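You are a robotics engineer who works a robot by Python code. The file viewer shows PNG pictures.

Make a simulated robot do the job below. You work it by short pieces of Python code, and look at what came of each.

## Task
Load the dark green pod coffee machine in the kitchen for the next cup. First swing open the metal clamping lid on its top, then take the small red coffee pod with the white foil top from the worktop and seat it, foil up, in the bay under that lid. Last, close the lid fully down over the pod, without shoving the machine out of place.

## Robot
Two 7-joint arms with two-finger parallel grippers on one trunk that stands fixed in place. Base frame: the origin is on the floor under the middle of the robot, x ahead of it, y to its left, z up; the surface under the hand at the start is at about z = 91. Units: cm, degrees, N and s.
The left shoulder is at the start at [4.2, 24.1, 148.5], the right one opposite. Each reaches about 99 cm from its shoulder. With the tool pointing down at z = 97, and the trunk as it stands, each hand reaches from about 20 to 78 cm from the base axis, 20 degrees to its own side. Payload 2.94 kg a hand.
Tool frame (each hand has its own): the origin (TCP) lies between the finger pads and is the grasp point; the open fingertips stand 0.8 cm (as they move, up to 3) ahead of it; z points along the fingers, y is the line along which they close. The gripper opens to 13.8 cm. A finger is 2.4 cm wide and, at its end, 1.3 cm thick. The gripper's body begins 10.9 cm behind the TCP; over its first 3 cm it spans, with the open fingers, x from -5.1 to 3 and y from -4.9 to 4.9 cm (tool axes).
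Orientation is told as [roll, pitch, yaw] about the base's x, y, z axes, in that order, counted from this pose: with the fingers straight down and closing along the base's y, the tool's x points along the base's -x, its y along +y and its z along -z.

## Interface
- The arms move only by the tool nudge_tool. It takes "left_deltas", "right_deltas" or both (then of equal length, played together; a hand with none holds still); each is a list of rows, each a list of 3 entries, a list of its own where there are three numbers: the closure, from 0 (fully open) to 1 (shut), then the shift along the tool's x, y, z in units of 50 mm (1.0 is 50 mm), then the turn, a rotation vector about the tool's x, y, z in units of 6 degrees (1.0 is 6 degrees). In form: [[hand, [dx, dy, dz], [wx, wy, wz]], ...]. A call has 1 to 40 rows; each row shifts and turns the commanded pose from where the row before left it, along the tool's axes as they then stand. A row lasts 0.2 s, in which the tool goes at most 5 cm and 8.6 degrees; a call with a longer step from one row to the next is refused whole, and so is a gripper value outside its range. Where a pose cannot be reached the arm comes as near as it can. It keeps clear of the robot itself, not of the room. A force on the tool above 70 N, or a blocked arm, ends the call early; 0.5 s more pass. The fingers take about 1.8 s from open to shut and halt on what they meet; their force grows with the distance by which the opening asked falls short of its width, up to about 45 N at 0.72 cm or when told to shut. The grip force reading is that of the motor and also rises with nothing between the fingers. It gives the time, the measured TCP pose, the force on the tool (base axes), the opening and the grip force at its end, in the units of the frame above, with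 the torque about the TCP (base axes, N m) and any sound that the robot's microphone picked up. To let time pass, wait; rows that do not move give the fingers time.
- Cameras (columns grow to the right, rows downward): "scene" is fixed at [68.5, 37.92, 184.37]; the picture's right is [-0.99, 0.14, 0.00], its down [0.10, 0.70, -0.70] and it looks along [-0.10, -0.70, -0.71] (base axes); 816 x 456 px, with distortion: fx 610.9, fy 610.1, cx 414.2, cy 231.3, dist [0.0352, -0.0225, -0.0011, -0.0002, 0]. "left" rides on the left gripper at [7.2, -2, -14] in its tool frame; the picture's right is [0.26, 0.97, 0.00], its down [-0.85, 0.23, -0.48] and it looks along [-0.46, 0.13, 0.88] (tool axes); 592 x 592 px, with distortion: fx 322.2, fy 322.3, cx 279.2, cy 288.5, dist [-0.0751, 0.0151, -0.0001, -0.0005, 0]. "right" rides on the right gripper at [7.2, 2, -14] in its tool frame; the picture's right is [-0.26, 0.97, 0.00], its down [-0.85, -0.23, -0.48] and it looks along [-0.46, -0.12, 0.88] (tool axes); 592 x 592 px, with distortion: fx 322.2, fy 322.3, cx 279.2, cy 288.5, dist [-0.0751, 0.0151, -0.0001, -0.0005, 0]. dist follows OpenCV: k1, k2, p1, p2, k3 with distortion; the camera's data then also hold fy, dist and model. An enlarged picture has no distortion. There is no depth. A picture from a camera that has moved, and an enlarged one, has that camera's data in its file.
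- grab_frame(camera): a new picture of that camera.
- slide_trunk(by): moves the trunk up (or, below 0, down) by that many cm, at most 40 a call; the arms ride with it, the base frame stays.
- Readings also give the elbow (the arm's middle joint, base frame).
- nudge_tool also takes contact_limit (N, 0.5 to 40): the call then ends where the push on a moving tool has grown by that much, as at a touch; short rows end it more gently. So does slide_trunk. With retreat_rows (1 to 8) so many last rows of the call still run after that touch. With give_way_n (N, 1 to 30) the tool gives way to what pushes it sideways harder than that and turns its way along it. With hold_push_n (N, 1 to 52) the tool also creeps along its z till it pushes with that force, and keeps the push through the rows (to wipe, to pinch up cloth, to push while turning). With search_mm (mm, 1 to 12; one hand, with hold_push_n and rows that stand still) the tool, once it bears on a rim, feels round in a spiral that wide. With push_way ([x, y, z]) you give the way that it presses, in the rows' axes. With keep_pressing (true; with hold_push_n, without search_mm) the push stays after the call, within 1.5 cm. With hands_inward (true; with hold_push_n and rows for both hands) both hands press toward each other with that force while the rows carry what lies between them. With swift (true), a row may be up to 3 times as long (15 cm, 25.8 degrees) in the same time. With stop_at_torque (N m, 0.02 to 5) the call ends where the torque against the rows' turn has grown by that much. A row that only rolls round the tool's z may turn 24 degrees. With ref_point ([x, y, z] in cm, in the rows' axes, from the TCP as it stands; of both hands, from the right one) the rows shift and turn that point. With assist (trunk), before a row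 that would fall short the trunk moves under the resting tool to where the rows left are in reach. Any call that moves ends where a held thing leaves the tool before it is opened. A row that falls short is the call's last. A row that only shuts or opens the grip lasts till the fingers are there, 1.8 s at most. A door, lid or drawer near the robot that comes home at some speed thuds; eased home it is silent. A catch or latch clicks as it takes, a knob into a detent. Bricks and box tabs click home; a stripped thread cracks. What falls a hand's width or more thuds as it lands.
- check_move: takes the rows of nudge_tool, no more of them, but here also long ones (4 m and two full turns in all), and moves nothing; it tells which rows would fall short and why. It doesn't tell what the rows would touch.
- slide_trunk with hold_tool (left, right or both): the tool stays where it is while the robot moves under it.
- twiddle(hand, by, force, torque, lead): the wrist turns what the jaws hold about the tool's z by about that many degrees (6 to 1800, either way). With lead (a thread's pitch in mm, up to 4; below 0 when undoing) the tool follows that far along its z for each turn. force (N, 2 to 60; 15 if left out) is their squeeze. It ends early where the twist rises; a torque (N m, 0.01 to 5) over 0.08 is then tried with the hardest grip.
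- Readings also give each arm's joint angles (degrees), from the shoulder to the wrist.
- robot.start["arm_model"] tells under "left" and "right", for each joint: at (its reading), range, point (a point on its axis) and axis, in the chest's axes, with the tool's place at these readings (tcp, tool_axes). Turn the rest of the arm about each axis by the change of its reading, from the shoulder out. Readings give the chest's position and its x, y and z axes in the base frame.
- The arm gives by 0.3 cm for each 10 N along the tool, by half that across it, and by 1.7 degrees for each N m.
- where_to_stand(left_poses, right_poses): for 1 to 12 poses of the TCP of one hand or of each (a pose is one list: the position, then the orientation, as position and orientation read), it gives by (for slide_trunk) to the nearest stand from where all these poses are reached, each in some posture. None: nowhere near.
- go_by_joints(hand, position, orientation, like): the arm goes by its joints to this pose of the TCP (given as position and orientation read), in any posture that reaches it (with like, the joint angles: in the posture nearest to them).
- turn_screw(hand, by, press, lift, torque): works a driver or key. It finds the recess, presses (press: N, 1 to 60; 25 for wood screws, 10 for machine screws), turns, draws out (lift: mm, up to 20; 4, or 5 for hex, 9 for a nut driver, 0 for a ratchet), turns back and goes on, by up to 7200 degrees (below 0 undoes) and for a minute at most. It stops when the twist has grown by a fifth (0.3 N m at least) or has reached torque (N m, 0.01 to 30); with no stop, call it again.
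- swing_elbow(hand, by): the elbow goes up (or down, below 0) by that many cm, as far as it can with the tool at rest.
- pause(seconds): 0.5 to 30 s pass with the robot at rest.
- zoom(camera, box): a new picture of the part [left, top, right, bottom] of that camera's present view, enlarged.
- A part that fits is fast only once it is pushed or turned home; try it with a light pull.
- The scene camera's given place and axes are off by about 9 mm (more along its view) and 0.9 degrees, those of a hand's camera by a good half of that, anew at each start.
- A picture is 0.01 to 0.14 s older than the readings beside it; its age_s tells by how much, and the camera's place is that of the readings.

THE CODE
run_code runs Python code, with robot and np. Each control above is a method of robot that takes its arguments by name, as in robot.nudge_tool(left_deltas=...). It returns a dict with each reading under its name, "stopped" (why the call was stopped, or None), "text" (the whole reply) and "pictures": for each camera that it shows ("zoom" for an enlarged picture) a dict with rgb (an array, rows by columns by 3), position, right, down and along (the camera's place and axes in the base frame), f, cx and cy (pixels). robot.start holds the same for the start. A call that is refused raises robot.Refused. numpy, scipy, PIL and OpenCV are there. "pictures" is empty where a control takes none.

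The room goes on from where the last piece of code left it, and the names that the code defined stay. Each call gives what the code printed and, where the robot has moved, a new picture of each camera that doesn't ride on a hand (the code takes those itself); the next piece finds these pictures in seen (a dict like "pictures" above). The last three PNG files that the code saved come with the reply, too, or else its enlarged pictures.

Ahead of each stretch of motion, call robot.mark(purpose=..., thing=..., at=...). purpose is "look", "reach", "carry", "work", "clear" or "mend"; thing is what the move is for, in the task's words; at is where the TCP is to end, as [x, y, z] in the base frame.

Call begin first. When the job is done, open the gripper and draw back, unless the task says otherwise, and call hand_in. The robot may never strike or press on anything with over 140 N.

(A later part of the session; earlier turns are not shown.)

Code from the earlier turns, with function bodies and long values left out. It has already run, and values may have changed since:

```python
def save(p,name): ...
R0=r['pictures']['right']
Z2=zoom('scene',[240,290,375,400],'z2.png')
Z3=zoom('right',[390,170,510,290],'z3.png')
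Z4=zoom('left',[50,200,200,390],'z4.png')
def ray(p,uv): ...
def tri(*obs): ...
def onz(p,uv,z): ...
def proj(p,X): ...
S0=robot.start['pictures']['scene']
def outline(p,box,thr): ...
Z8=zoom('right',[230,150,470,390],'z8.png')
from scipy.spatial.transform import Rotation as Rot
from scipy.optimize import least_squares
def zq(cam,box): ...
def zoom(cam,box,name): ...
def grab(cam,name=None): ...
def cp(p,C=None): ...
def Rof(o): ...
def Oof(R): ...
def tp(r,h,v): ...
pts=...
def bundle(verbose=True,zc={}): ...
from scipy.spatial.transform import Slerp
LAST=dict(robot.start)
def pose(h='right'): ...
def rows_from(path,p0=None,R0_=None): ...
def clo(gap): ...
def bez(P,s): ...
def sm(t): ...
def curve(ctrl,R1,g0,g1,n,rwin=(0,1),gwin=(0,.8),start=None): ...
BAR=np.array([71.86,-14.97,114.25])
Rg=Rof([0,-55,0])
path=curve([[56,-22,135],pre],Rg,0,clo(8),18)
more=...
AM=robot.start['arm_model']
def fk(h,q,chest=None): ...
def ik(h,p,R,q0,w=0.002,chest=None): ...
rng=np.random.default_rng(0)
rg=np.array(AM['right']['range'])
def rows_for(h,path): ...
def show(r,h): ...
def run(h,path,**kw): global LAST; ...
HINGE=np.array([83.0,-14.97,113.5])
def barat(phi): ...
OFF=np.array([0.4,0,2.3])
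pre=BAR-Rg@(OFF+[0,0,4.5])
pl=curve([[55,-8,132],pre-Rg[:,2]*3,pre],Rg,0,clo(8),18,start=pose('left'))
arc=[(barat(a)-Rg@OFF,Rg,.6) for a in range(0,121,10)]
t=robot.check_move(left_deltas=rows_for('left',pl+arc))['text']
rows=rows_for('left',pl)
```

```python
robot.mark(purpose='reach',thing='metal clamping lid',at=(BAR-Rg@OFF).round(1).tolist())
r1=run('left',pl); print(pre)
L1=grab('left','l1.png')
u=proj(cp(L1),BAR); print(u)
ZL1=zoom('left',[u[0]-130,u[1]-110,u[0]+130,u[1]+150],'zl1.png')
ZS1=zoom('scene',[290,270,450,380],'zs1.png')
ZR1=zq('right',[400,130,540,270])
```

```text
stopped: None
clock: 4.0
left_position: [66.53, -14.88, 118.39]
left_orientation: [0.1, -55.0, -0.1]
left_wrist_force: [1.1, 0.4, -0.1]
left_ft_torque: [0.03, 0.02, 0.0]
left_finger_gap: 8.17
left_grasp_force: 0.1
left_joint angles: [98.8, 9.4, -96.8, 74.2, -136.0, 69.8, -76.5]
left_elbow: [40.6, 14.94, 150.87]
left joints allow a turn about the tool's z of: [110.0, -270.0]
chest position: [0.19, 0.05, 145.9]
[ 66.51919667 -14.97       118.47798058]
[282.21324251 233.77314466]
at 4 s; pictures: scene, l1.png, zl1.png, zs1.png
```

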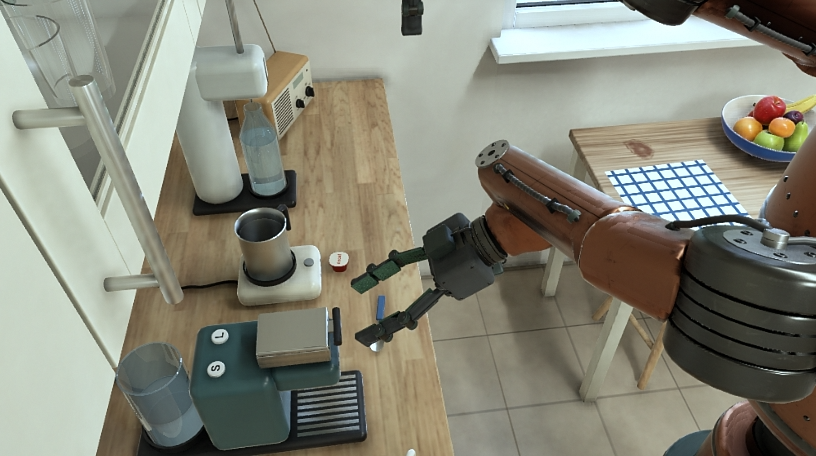

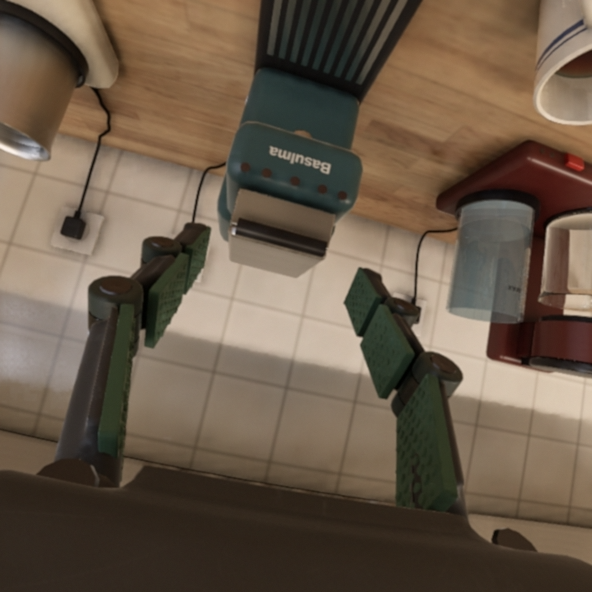

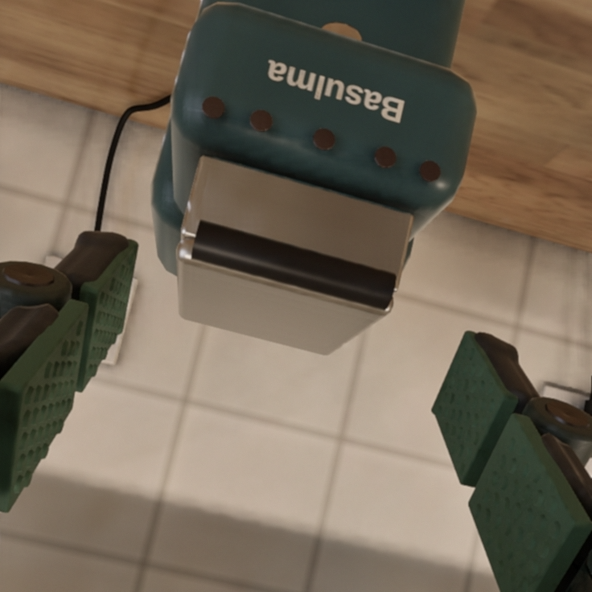

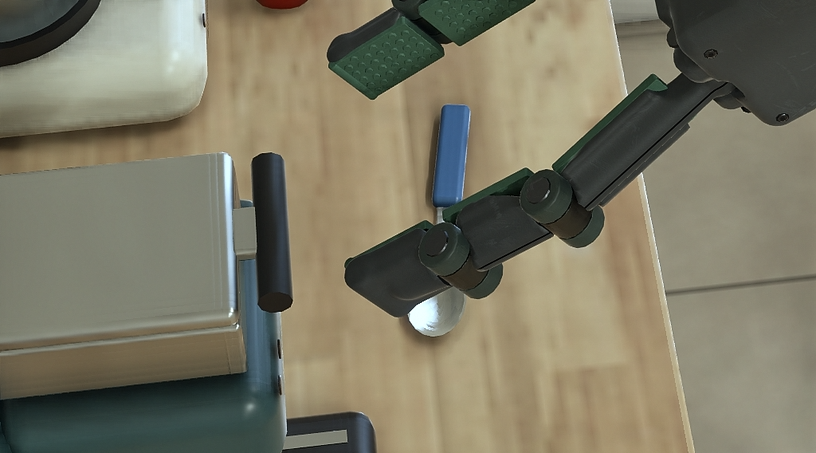

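```python
pts['barP'].append((ZL1,(391,292))); pts['barM'].append((ZL1,(196,240)))
pts['lidRP'].append((ZL1,(328,353)))
pts['lidRM']=[(Z2,(208,101)),(ZL1,(181,317))]
pts['tipMlo']=[(ZL1,(138,243)),(ZS1,(372,99))]
pts['led1']=[(ZL1,(213,107)),(Z3,(210,239))]
pts['led3']=[(ZL1,(324,139)),(Z3,(309,213))]
pts['led4']=[(ZL1,(385,157)),(Z3,(366,198)),(Z2,(536,267))]
pts['led5']=[(ZL1,(430,171)),(Z3,(409,188)),(Z2,(536,303))]
pts['boxFP']=[(ZL1,(413,214)),(Z2,(502,291))]
W=bundle()
p,R=pose('left')
print('tip',R.T@(W['tipMlo']-p))
def ontoolplane(pic,uv,r,h,y):
    p=np.array(r[h+'_position']);R=Rof(r[h+'_orientation']);o,d=ray(cp(pic),uv);o=R.T@(o-p);d=R.T@d
    return (o+d*(y-o[1])/d[1]).round(2)
print(ontoolplane(ZS1,(372,99),r1,'left',-4.08),ontoolplane(ZS1,(329,67),r1,'left',-4.08),ontoolplane(ZS1,(345,262),r1,'left',4.08))
print(ontoolplane(ZL1,(466,331),r1,'left',4.08),ontoolplane(ZL1,(432,408),r1,'left',4.08))
ZH=zoom('scene',[245,335,305,375],'zh.png')
```

```text
cost 18.2001920604411 {'scene': array([ 0.61, -0.02,  0.01,  0.37, -0.21, -0.99]), 'left': array([ 0.18, -0.5 , -0.64, -0.  ,  0.08,  0.35]), 'right': array([-0.02,  0.31,  0.29,  0.09, -0.32, -0.31])}
barP (array([ 71.76, -11.96, 114.61]), [0.04, 0.03, 0.04])
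barM (array([ 71.75, -17.98, 114.59]), [0.02, 0.02, 0.01])
lidFP (array([ 73.24, -11.52, 114.54]), [0.07, 0.07])
lidFM (array([ 73.14, -18.48, 114.58]), [0.02, 0.02])
lidRP (array([ 82.72, -11.59, 114.87]), [0.06, 0.1, 0.04])
L (array([ 88.85, -17.77, 111.84]), [0.01, 0.01])
S (array([ 88.93, -12.27, 111.71]), [0.02, 0.02])
bowl (array([ 65.87, -27.39,  91.85]), [0.03, 0.07, 0.06])
spoonend (array([ 63.9 , -38.3 ,  91.91]), [0.05, 0.12, 0.16])
spoonmid (array([ 64.8 , -32.53,  91.74]), [0.19, 0.07, 0.23])
pod (array([ 71.55, -47.34,  94.08]), [0.0, 0.0])
fbtn (array([ 77.34, -44.81,  96.86]), [0.02, 0.02])
trayM (array([ 70.24, -20.03,  93.73]), [0.01, 0.01])
trayP (array([70.34, -9.83, 93.69]), [0.04, 0.08, 0.05])
trayP2 (array([80.02, -9.81, 94.1 ]), [0.03, 0.03])
lidRM (array([ 82.75, -18.39, 114.94]), [0.04, 0.04])
tipMlo (array([ 67.88, -19.05, 116.15]), [0.01, 0.01])
led1 (array([ 72.  , -18.51, 110.35]), [0.01, 0.01])
led3 (array([ 71.98, -15.  , 110.35]), [0.01, 0.01])
led4 (array([ 71.97, -13.01, 110.35]), [0.01, 0.02, 0.0])
led5 (array([ 72.03, -11.51, 110.35]), [0.03, 0.03, 0.02])
boxFP (array([ 73.13, -11.46, 111.42]), [0.0, 0.0])
[ 0.1  0.3  0.3 -0.1 -0.1 -0.  -0.4 -0.3  0.5 -0.  -0.1 -0.1  1.   1.
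 -0.4 -0.1 -0.2 -0.4 -0.7 -0.2  0.2  0.1]
tip [ 1.06072279 -4.16677163  2.39445929]
[ 0.95 -4.08  2.32] [-1.45 -4.08  2.32] [-1.27  4.08  2.49]
[1.07 4.08 2.35] [-1.25  4.08  2.38]
at 4 s; pictures: zh.png
```

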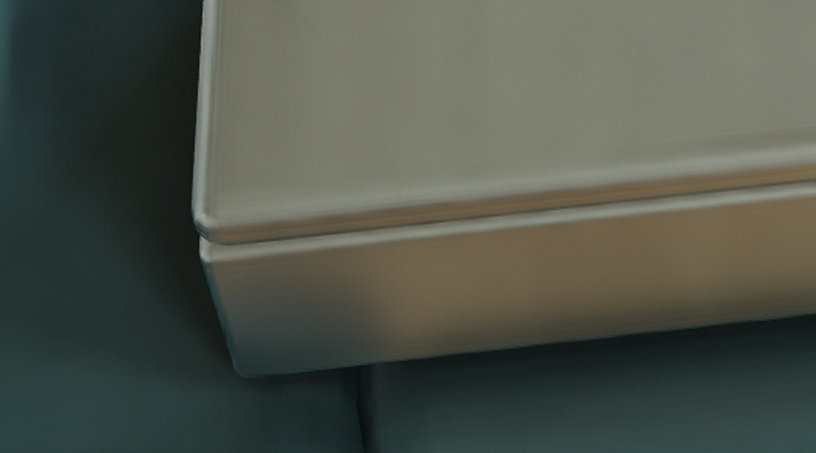

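```python
BAR=np.array([71.72,-14.97,114.5]); HINGE=np.array([82.75,-14.97,114.3]); OFF=np.array([0.3,0,2.15])
G=BAR-Rg@OFF
robot.mark(purpose='reach',thing='metal clamping lid',at=G.round(1).tolist())
path=curve([G],Rg,clo(8),clo(7.0),7)
path+=[(G,Rg,clo(5.45))]
r2=run('left',path,contact_limit=10); print(G)
L2=grab('left'); u=proj(cp(L2),BAR)
ZL2=zoom('left',[u[0]-130,u[1]-130,u[0]+130,u[1]+130],'zl2.png')
ZS2=zoom('scene',[240,290,375,400],'zs2.png')
```

```text
Traceback (most recent call last):
  File "code13", line 7, in <module>
    r2=run('left',path,contact_limit=10); print(G)
  File "code10", line 9, in run
    r=robot.nudge_tool(**{h+'_deltas':rows},**kw); LAST={**LAST,**r}; show(r,h); return r
Refused: row 1 steps farther than a row can; nothing moved
at 4 s; pictures: scene
```

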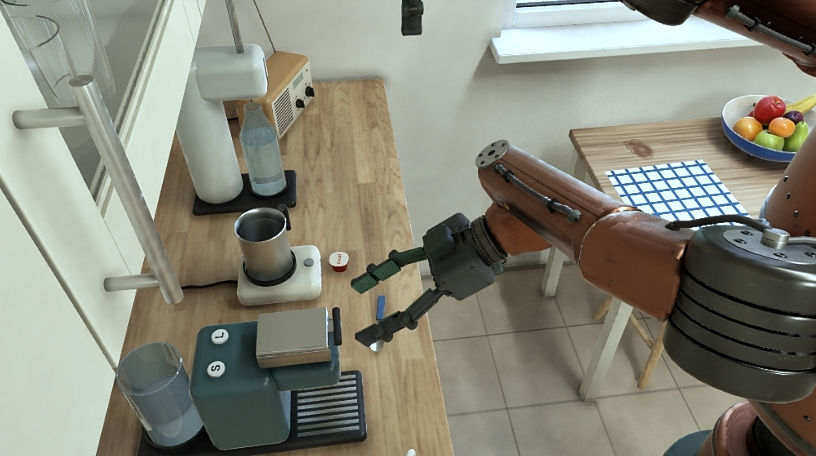

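```python
def curve(h,ctrl,R1,g0,g1,n,rwin=(0,1),gwin=(0,.8),start=None):
    p,R=start or pose(h); sl=Slerp([0,1],Rot.from_matrix([R,R1])); out=[]
    for i in range(1,n+1):
        t=i/n
        out.append((bez([p]+list(ctrl),sm(t)),sl(sm((t-rwin[0])/(rwin[1]-rwin[0]))).as_matrix(),g0+(g1-g0)*np.clip((t-gwin[0])/(gwin[1]-gwin[0]),0,1)))
    return out
path=curve('left',[G],Rg,clo(8),clo(7.0),7)
path+=[(G,Rg,clo(5.45))]
r2=run('left',path,contact_limit=10); print(G)
L2=grab('left'); u=proj(cp(L2),BAR)
ZL2=zoom('left',[u[0]-130,u[1]-130,u[0]+130,u[1]+130],'zl2.png')
ZS2=zoom('scene',[240,290,375,400],'zs2.png')
```

```text
stopped: None
clock: 7.0
left_position: [69.74, -14.98, 116.31]
left_orientation: [0.3, -55.0, -0.1]
left_wrist_force: [-7.1, 1.6, 4.8]
left_ft_torque: [-0.01, 0.01, -0.01]
left_finger_gap: 7.11
left_grasp_force: 40.4
left_joint angles: [96.0, 7.0, -97.6, 65.4, -136.6, 64.8, -80.2]
left_elbow: [40.46, 14.28, 148.55]
left joints allow a turn about the tool's z of: [100.0, -270.0]
chest position: [-0.05, 0.01, 145.92]
[ 70.13089604 -14.97       115.97893495]
at 7 s; pictures: scene, zl2.png, zs2.png
```

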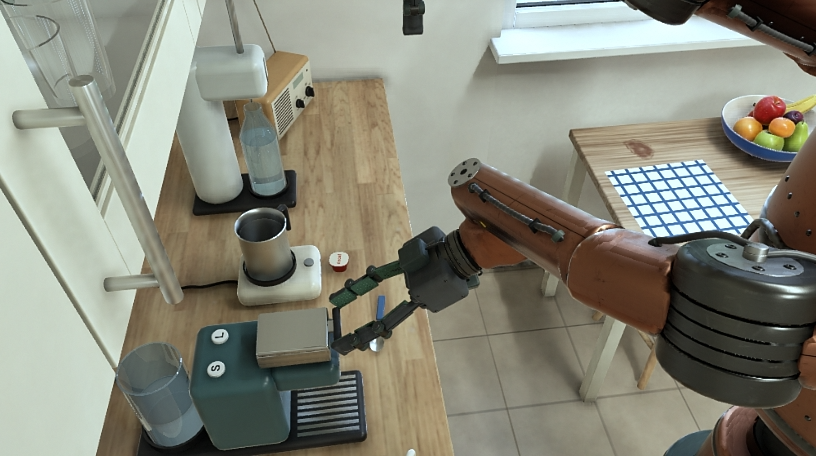

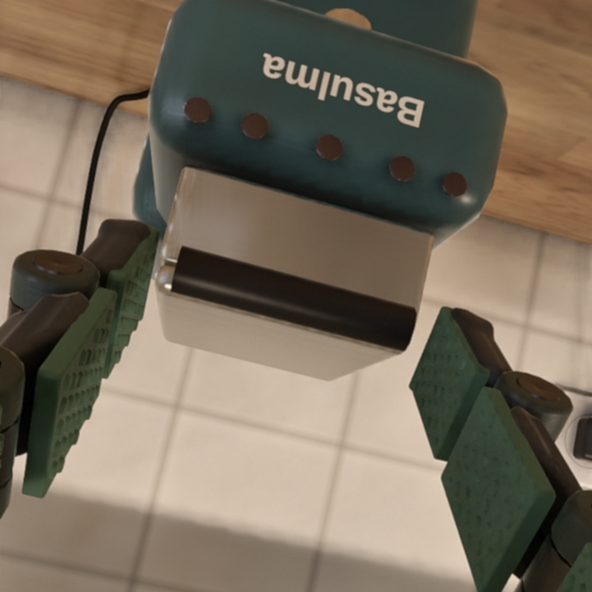

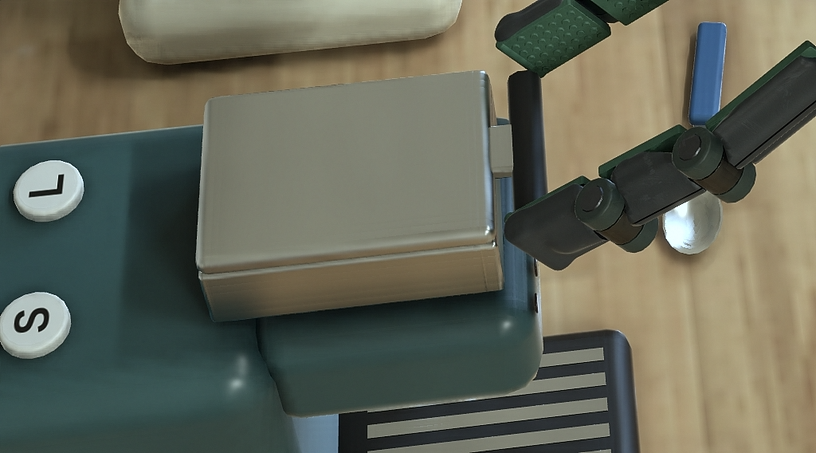

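```python
robot.mark(purpose='mend',thing='metal clamping lid',at=G.round(1).tolist())
Z=[0,0,0]
r=run('left',[[clo(7.8),Z,Z],[clo(7.8),Z,Z]])
print(G-pose('left')[0])
```

```text
stopped: None
clock: 9.1
left_position: [69.77, -15.01, 116.28]
left_orientation: [0.3, -55.0, -0.1]
left_wrist_force: [-0.3, 0.1, 0.5]
left_mean force: [-0.32, 0.31, 0.28]
left_ft_torque: [0.05, -0.03, 0.0]
left_finger_gap: 7.82
left_grasp_force: 0.0
left_joint angles: [96.0, 7.1, -97.6, 65.6, -136.6, 64.9, -80.1]
left_elbow: [40.46, 14.28, 148.55]
left joints allow a turn about the tool's z of: [100.0, -270.0]
chest position: [0.05, -0.11, 145.8]
[ 0.36089604  0.04       -0.30106505]
at 9 s; pictures: scene
```

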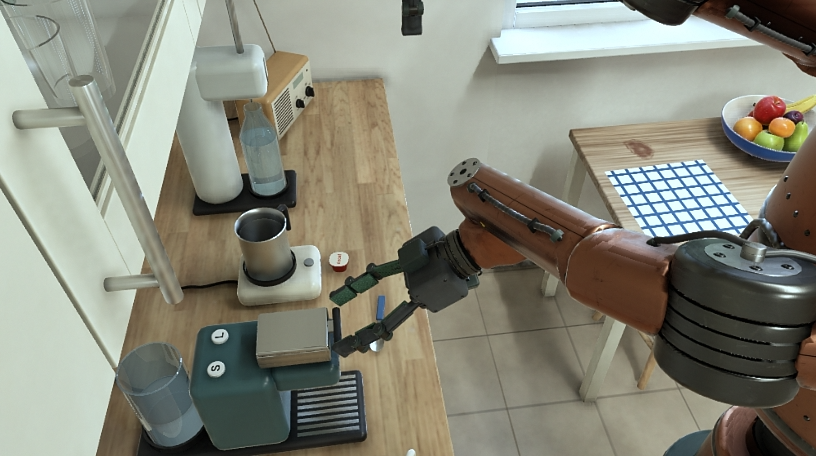

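```python
OFF=np.array([0.3,0,1.92]); G=BAR-Rg@OFF
robot.mark(purpose='reach',thing='metal clamping lid',at=G.round(1).tolist())
path=curve('left',[G],Rg,clo(7.8),clo(7.8),2)+[(G,Rg,clo(7.8))]*2+[(G,Rg,clo(6.4))]
r2=run('left',path,contact_limit=10); print(G)
ZL2=zoom('left',[u[0]-130,u[1]-130,u[0]+130,u[1]+130],'zl2.png')
ZS2=zoom('scene',[240,290,375,400],'zs2.png')
```

```text
stopped: None
clock: 11.2
left_position: [70.75, -14.98, 115.54]
left_orientation: [-0.4, -54.8, 0.4]
left_wrist_force: [0.4, 1.5, 0.5]
left_mean force: [0.41, -0.03, -0.23]
left_ft_torque: [-0.87, -0.02, -1.13]
left_finger_gap: 7.2
left_grasp_force: 43.8
left_joint angles: [95.2, 6.7, -97.7, 63.3, -136.8, 63.2, -80.9]
left_elbow: [40.34, 13.92, 147.87]
left joints allow a turn about the tool's z of: [100.0, -270.0]
chest position: [0.08, -0.12, 145.8]
[ 70.31930101 -14.97       115.84701237]
at 11 s; pictures: scene, zl2.png, zs2.png
```

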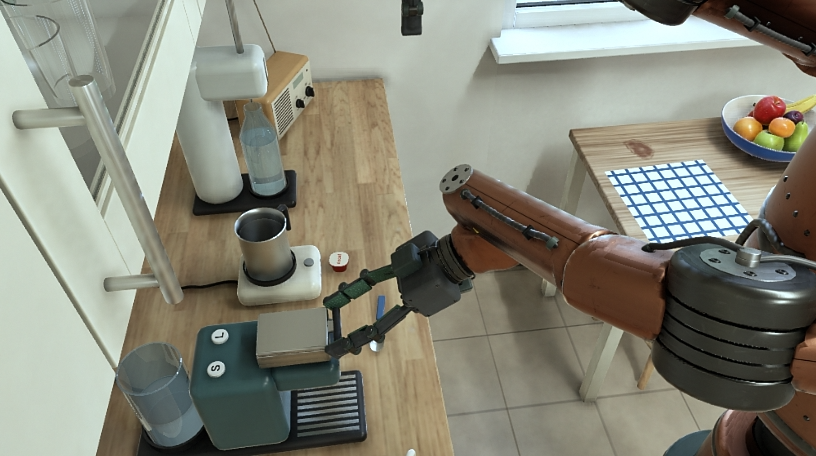

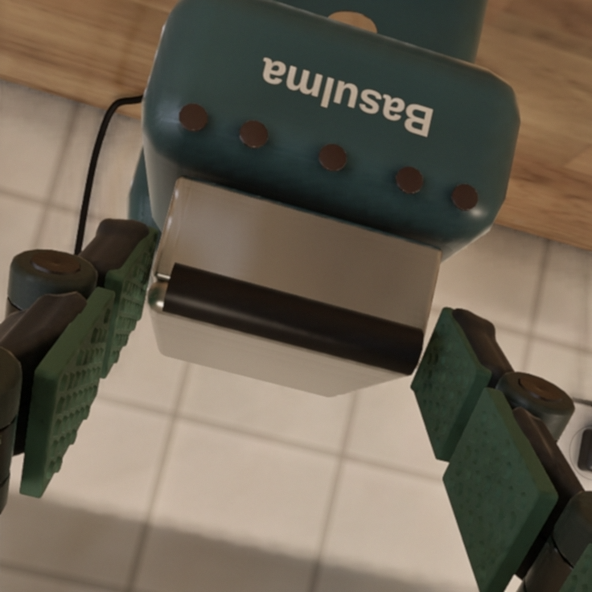

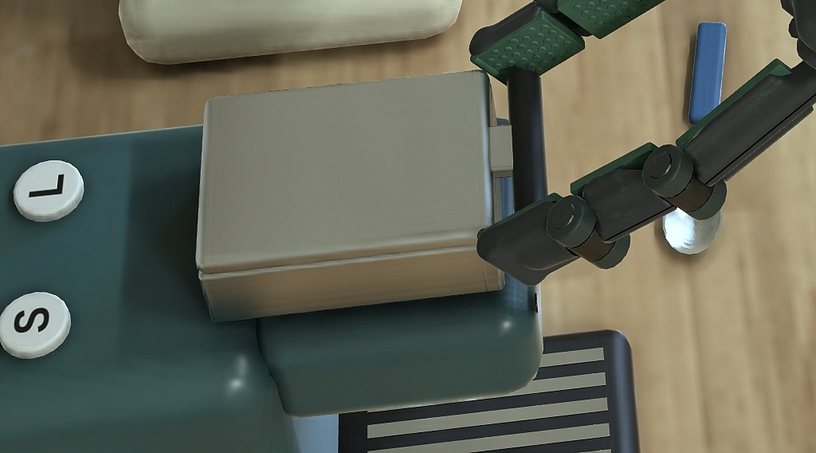

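```python
r=robot.pause(seconds=0.5); LAST={**LAST,**r}; show(r,'left')
A=zoom('left',[190,205,260,285],'a.png'); B=zoom('left',[310,240,390,320],'b.png')
C=zoom('right',[420,160,520,260],'c.png')
```

```text
stopped: None
clock: 11.7
left_position: [70.75, -14.98, 115.55]
left_orientation: [-0.4, -54.9, 0.4]
left_wrist_force: [1.7, -2.4, 0.0]
left_mean force: [1.14, -0.02, 0.22]
left_ft_torque: [0.71, 0.01, 0.94]
left_finger_gap: 7.2
left_grasp_force: 43.5
left_joint angles: [95.2, 6.7, -97.7, 63.4, -136.8, 63.2, -80.9]
left_elbow: [40.34, 13.92, 147.87]
chest position: [0.08, -0.12, 145.8]
at 12 s; pictures: scene, a.png, b.png, c.png
```

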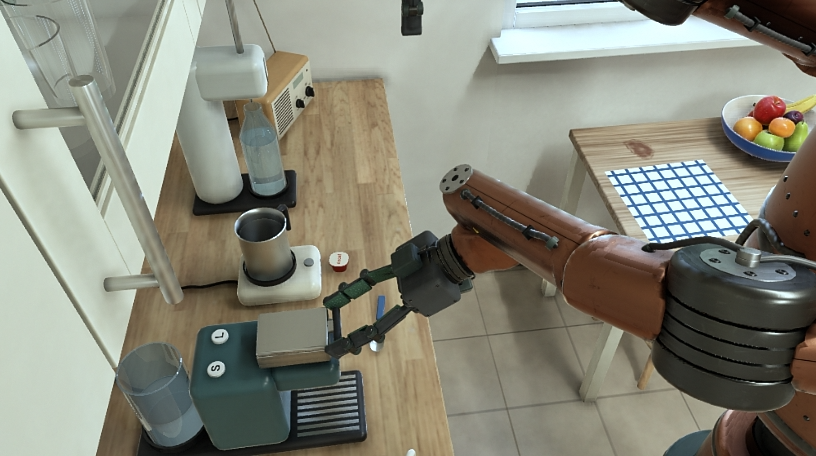

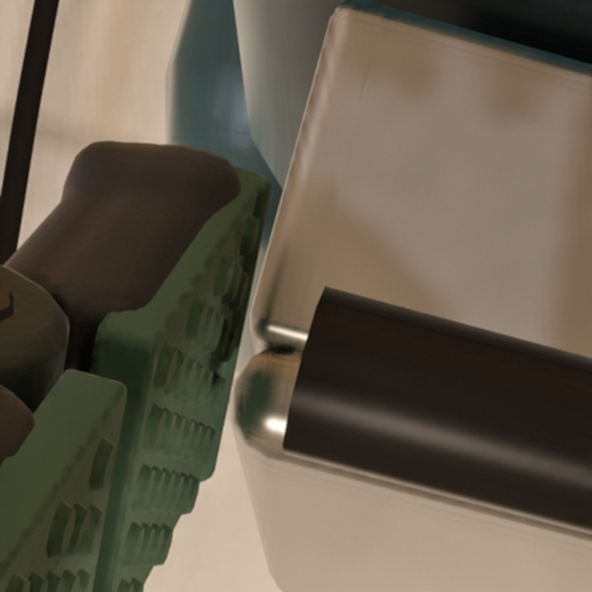

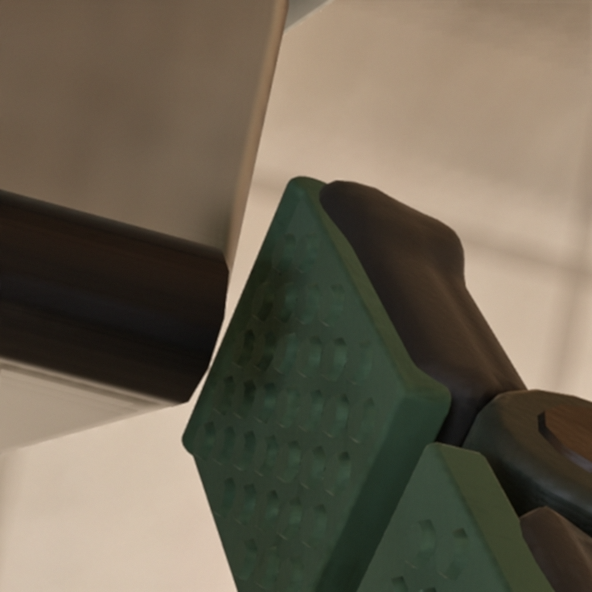

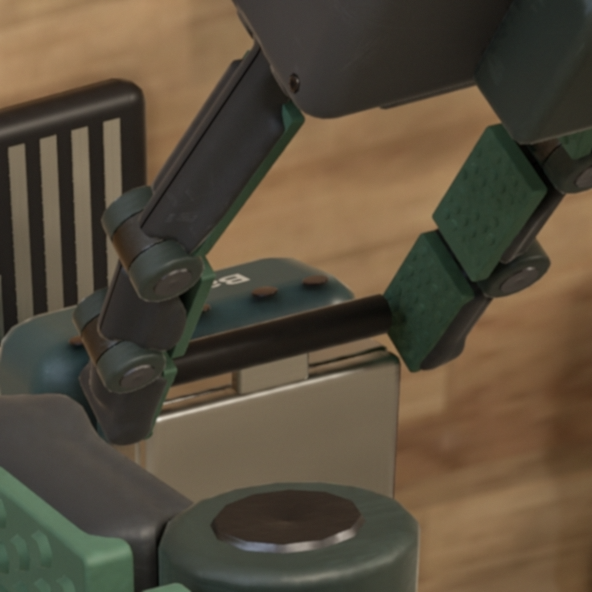

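```python
def arc_rows(a0,a1,step,g,R):
    n=int(np.ceil(abs(a1-a0)/step)); A=np.linspace(a0,a1,n+1)
    return [[g,(R.T@(barat(b)-barat(a))/5).tolist(),Z] for a,b in zip(A[:-1],A[1:])]
P_closed=pose('left')[0].copy()
robot.mark(purpose='work',thing='metal clamping lid',at=(P_closed+barat(100)-BAR).round(1).tolist())
r3=run('left',arc_rows(0,40,2.5,clo(6.75),Rg),contact_limit=25)
print(P_closed+barat(40)-BAR)
ZL3=zoom('left',[u[0]-130,u[1]-180,u[0]+130,u[1]+80],'zl3.png')
ZS3=zoom('scene',[240,270,375,380],'zs3.png')
ZR3=zoom('right',[420,170,540,290],'zr3.png')
```

```text
stopped: None
clock: 15.5
left_position: [73.24, -14.93, 122.49]
left_orientation: [-0.1, -54.7, 0.1]
left_wrist_force: [-0.6, -1.5, -2.8]
left_ft_torque: [0.01, 0.17, -0.07]
left_finger_gap: 7.2
left_grasp_force: 22.6
left_joint angles: [99.7, 9.6, -94.4, 61.2, -130.7, 62.4, -88.8]
left_elbow: [40.55, 14.65, 151.77]
left joints allow a turn about the tool's z of: [90.0, -280.0]
chest position: [0.1, -0.15, 145.8]
[ 73.45908731 -14.98       122.59315622]
at 15 s; pictures: scene, zl3.png, zs3.png, zr3.png
```

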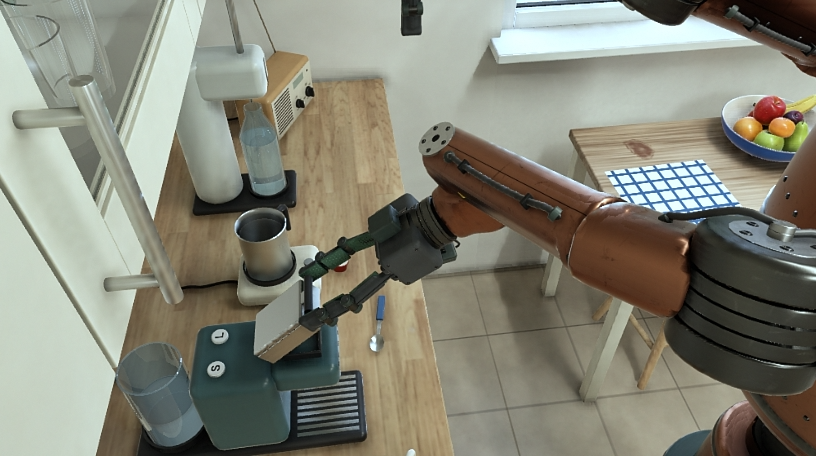

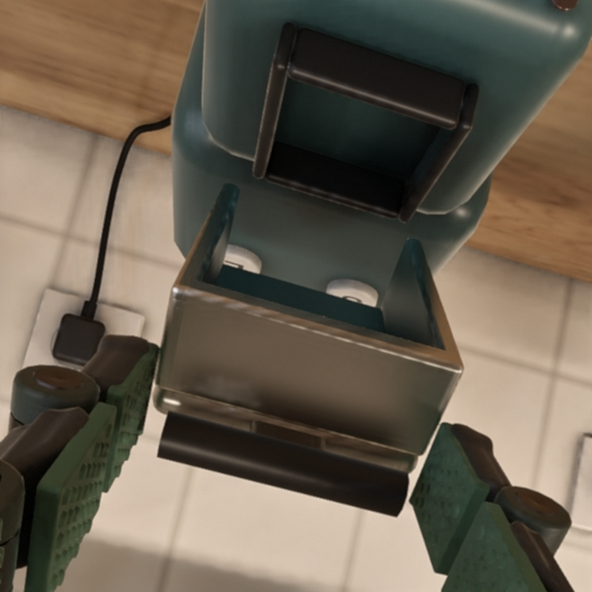

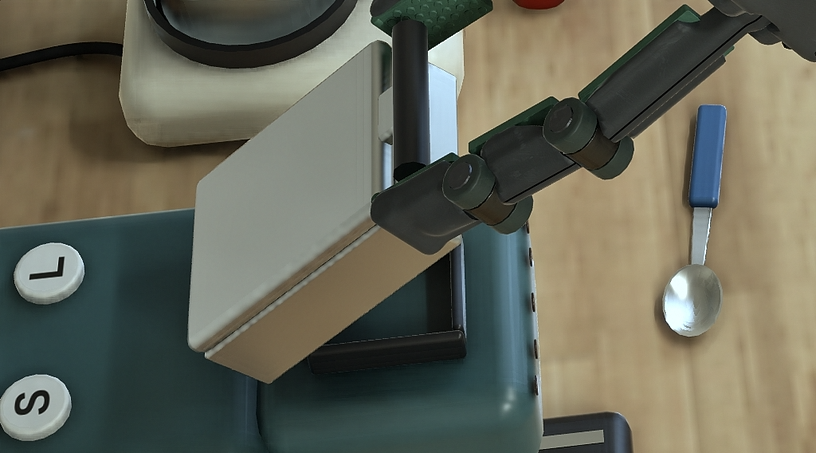

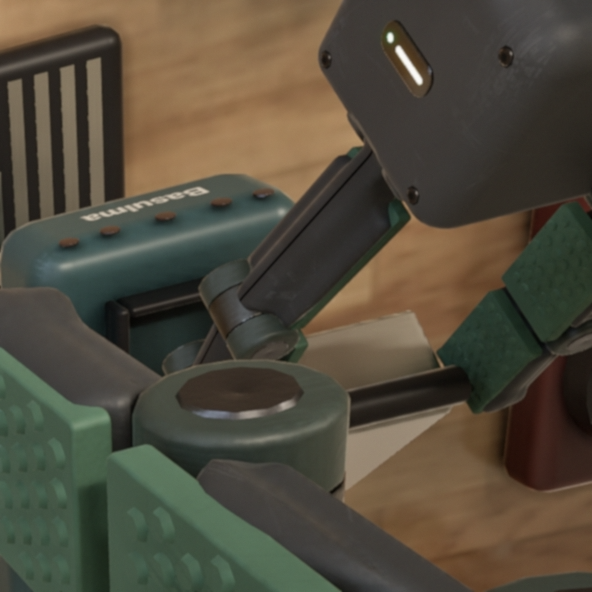

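```python
def T(*obs): return tri(*[(cp(p),uv) for p,uv in obs])
def ony(p,uv,y):
    o,d=ray(cp(p),uv); return (o+d*(y-o[1])/d[1]).round(2)
b1=T((ZL3,(404,493)),(ZS3,(410,171)),(ZR3,(466,381))); b2=T((ZL3,(163,435)),(ZS3,(409,29)))
print(b1,b2,barat(40))
p,R=pose('left'); B=(b1[0]+b2[0])/2; print('bar in tool',R.T@(B-p))
y=-11.45
a0=[ony(Z2,uv,y) for uv in [(199,273),(214,322),(502,291),(496,246)]]
a1=[ony(ZS3,uv,y) for uv in [(205,354),(268,383),(459,238)]]
print(a0);print(a1)
print('skirt corner',T((ZL3,(463,369)),(ZR3,(412,313))), T((ZL3,(172,288)),(ZS3,(456,77))))
def ang(a,b): return np.degrees(np.arctan2(b[2]-a[2],a[0]-b[0]))
print(ang(a0[1],a0[2]),ang(a1[1],a1[2]), ang(a1[0],ony(ZS3,(376,226),y)))
def hinge_from(P0,P1,deg):
    Rm=Rot.from_euler('y',deg,degrees=True).as_matrix()[np.ix_([0,2],[0,2])]
    return np.linalg.solve(np.eye(2)-Rm,P1[[0,2]]-Rm@P0[[0,2]]).round(2)
dg=ang(a1[1],a1[2])-ang(a0[1],a0[2])
for i in range(3): print(hinge_from(a0[i],a1[i],dg))
print(hinge_from((W['barP']+W['barM'])/2,B,dg))
print('leds',ony(ZS3,(536,349),-13.0),W['led4'], T((ZS3,(49,270)),(Z4,(187,428))),W['L'])
A=zoom('scene',[285,255,345,335],'a.png')
```

```text
(array([ 74.79, -11.95, 122.18]), [0.06, 0.2, 0.21]) (array([ 74.89, -18.05, 122.19]), [0.01, 0.01]) [ 74.42908731 -14.97       121.54315622]
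bar in tool [-0.67557823 -0.07020579  1.48208981]
[array([ 82.84, -11.45, 114.54]), array([ 82.86, -11.45, 111.62]), array([ 73.13, -11.45, 111.43]), array([ 73.08, -11.45, 114.1 ])]
[array([ 82.65, -11.45, 114.58]), array([ 80.92, -11.45, 112.49]), array([ 73.76, -11.45, 119.29])]
skirt corner (array([ 73.5 , -11.58, 119.11]), [0.0, 0.0]) (array([ 73.69, -18.56, 119.  ]), [0.05, 0.05])
-1.1186859960230335 43.52278580850686 42.37187454242376
[ 82.79 114.79]
[ 82.95 114.42]
[ 83.02 114.59]
[ 82.54 114.62]
leds [ 71.98 -13.   110.38] [ 71.96731685 -13.00705765 110.36177044] (array([ 88.84, -17.76, 111.85]), [0.03, 0.03]) [ 88.85082636 -17.78248339 111.85397743]
at 15 s; pictures: a.png
```

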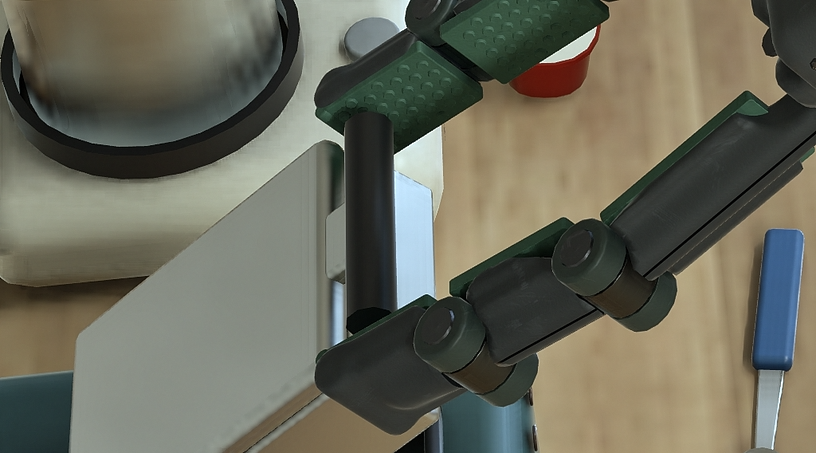

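```python
HINGE=np.array([82.8,-14.97,114.5])
uin=np.array([np.cos(np.radians(43.5)),0,-np.sin(np.radians(43.5))])
p,R=pose('left')
robot.mark(purpose='mend',thing='metal clamping lid',at=(p+1.2*uin).round(1).tolist())
rows=[[clo(7.05),Z,Z]]+[[clo(7.05),(Rg.T@uin*0.3/5).tolist(),Z]]*4+[[clo(7.05),Z,Z]]*2
r4=run('left',rows,contact_limit=15)
ZL4=zoom('left',[u[0]-130,u[1]-130,u[0]+130,u[1]+130],'zl4.png')
ZS4=zoom('scene',[240,270,375,380],'zs4.png')
ZR4=zoom('right',[420,170,540,290],'zr4.png')
```

```text
stopped: stopped in row 6 (left hand): the force on the tool changed by as much as was asked; the commanded pose now lies on the row's line, as far along as the tool got
clock: 17.2
left_position: [73.72, -14.9, 122.5]
left_orientation: [0.4, -54.9, 0.0]
left_wrist_force: [0.7, 0.5, -1.3]
left_ft_torque: [0.02, 0.07, 0.05]
left_finger_gap: 7.2
left_grasp_force: 7.1
left_joint angles: [99.5, 9.0, -94.6, 59.9, -130.8, 62.2, -89.2]
left_elbow: [40.25, 14.43, 151.49]
left joints allow a turn about the tool's z of: [90.0, -280.0]
chest position: [0.02, -0.1, 145.79]
stopped in row 6 (left hand): the force on the tool changed by as much as was asked; the commanded pose now lies on the row's line, as far along as the tool got
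at 17 s; pictures: scene, zl4.png, zs4.png, zr4.png
```

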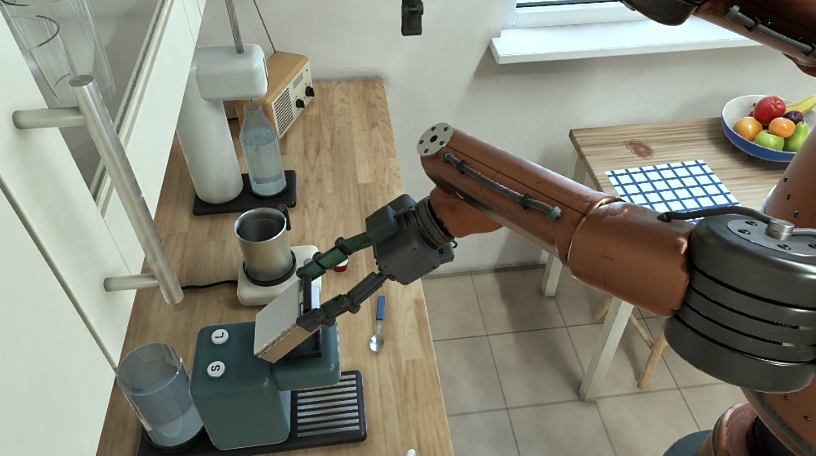

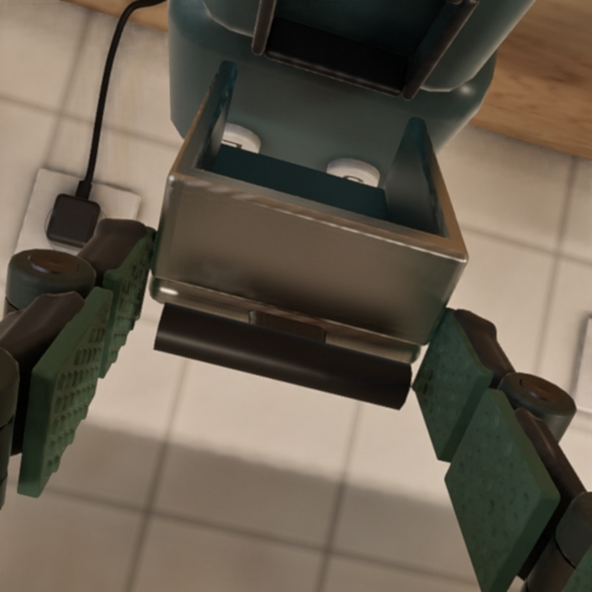

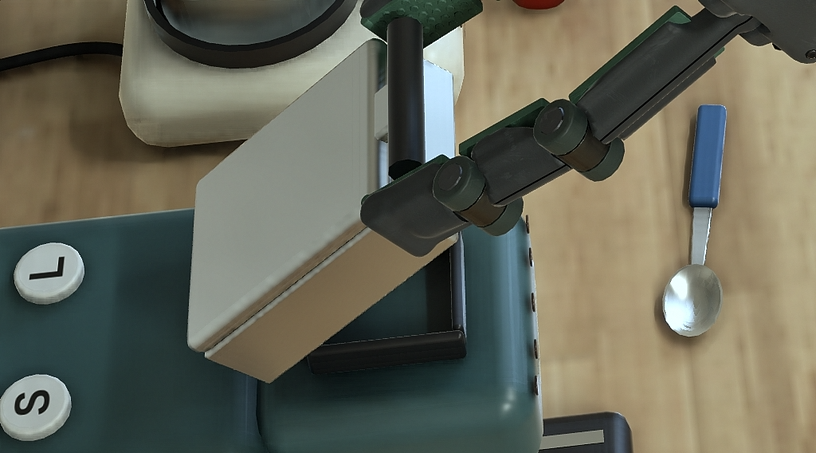

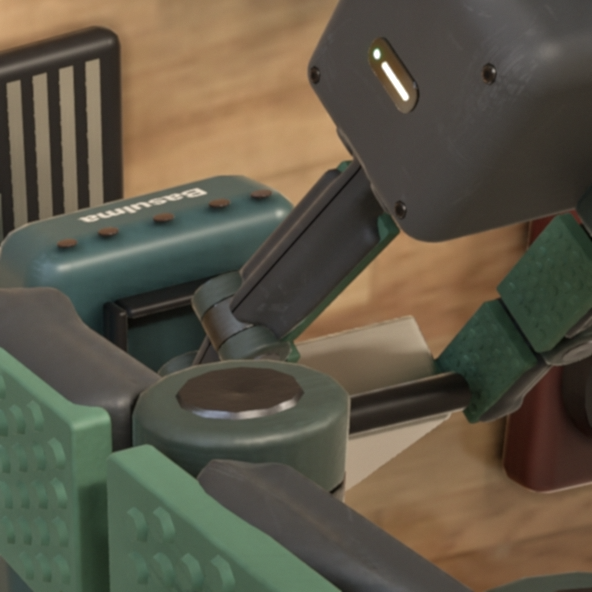

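```python
p,R=pose('left'); PIV=p+R@[0.85,0,2.45]; PHI0=44.5
def pivat(a): return HINGE+Rot.from_euler('y',a-PHI0,degrees=True).apply(PIV-HINGE)
A=np.r_[np.linspace(PHI0,86,15),np.linspace(88,110,12)]
rows=[[clo(7.05),(Rg.T@(pivat(b)-pivat(a))/5).tolist(),Z] for a,b in zip(A[:-1],A[1:])]
print(robot.check_move(left_deltas=rows)['text'])
robot.mark(purpose='work',thing='metal clamping lid',at=(p+pivat(105)-PIV).round(1).tolist())
r5=run('left',rows,contact_limit=6)
p,R=pose('left'); v=p+R@[0.85,0,2.45]-HINGE; print(np.degrees(np.arctan2(v[2],-v[0])),np.hypot(v[0],v[2]),np.linalg.norm((PIV-HINGE)[[0,2]]))
ZL5=zoom('left',[u[0]-170,0,u[0]+170,400],'zl5.png')
ZS5=zoom('scene',[200,250,375,390],'zs5.png')
ZR5=zoom('right',[400,170,580,350],'zr5.png')
```

```text
every row is in reach
stopped: stopped in row 25 (left hand): the force on the tool changed by as much as was asked; the commanded pose now lies on the row's line, as far along as the tool got
clock: 22.7
left_position: [82.22, -15.01, 126.15]
left_orientation: [-0.1, -55.0, 0.1]
left_wrist_force: [1.0, 1.0, -1.7]
left_ft_torque: [-0.01, -0.01, 0.09]
left_finger_gap: 7.2
left_grasp_force: 6.6
left_joint angles: [98.0, 2.6, -89.2, 33.2, -124.0, 52.1, -110.6]
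left_elbow: [39.36, 10.56, 149.08]
left joints allow a turn about the tool's z of: [60.0, -290.0]
chest position: [0.09, -0.1, 145.8]
stopped in row 25 (left hand): the force on the tool changed by as much as was asked; the commanded pose now lies on the row's line, as far along as the tool got
95.61872034562131 9.594558038535169 9.590629052071574
at 23 s; pictures: scene, zl5.png, zs5.png, zr5.png
```

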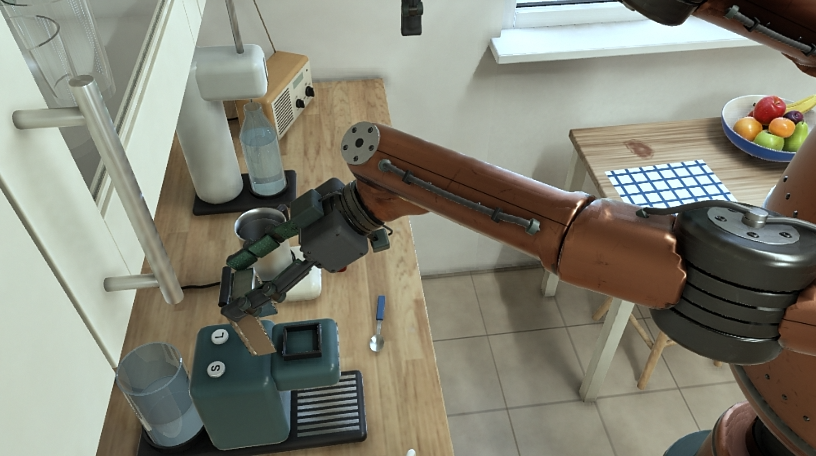

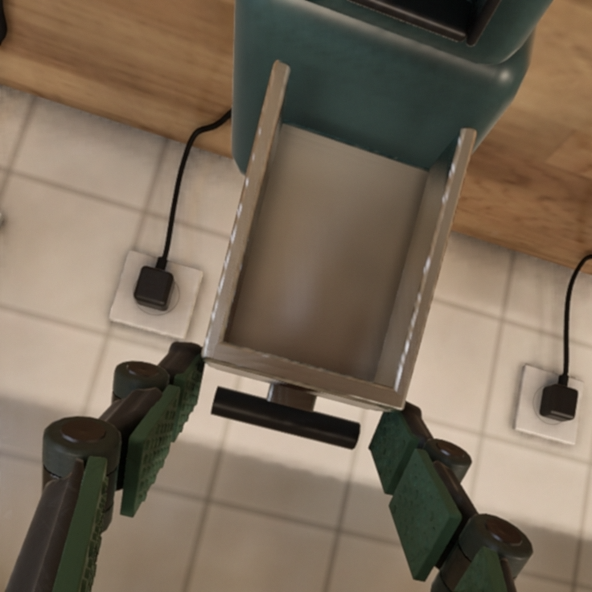

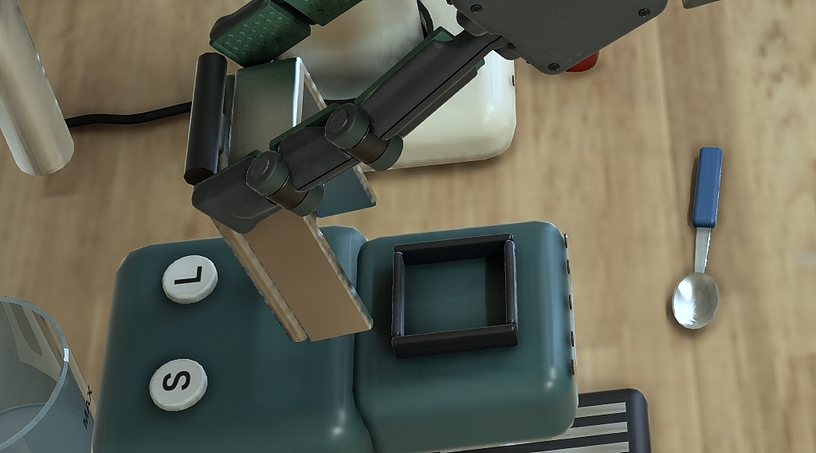

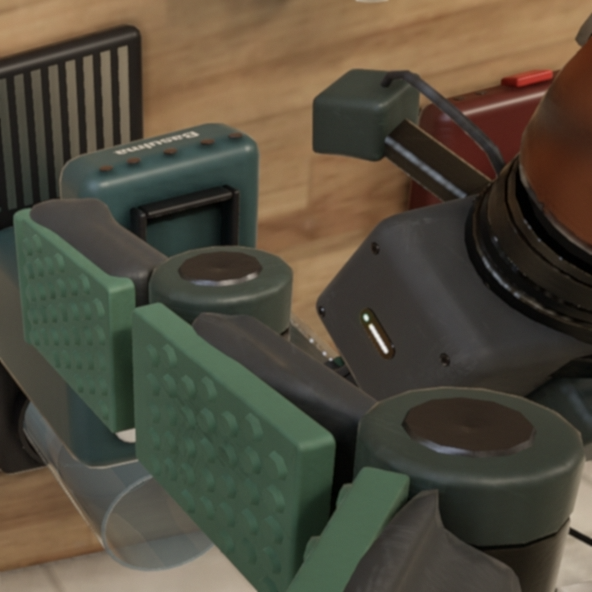

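```python
y=-11.45
e0=ony(ZS5,(372,327),y); e1=ony(ZS5,(314,217),y); print(e0,e1,ang(e0,e1))
print('bar',T((ZL5,(357,436)),(ZS5,(197,176))),T((ZL5,(214,401)),(ZS5,(212,60))),barat(100))
print('skirt',T((ZL5,(203,359)),(ZS5,(300,58))),T((ZL5,(476,130)),(ZS5,(373,328))))
print('L',T((ZS5,(190,276)),(Z4,(187,428))),W['L'])
ZB=zoom('scene',[270,315,335,367],'zb.png')
ZBR=zoom('right',[425,205,495,265],'zbr.png')
ZBL=zoom('left',[270,0,430,100],'zbl.png')
```

```text
[ 80.07 -11.45 115.2 ] [ 81.12 -11.45 122.94] 97.72552182512355
bar (array([ 85.11, -12.03, 125.33]), [0.1, 0.1]) (array([ 85.02, -18.09, 125.37]), [0.05, 0.05]) [ 84.72402181 -14.97       125.4116699 ]
skirt (array([ 81.67, -18.53, 124.58]), [0.01, 0.01]) (array([ 80.05, -11.57, 114.89]), [0.04, 0.04])
L (array([ 88.82, -17.76, 111.87]), [0.01, 0.01]) [ 88.85082636 -17.78248339 111.85397743]
at 23 s; pictures: zb.png, zbr.png, zbl.png
```

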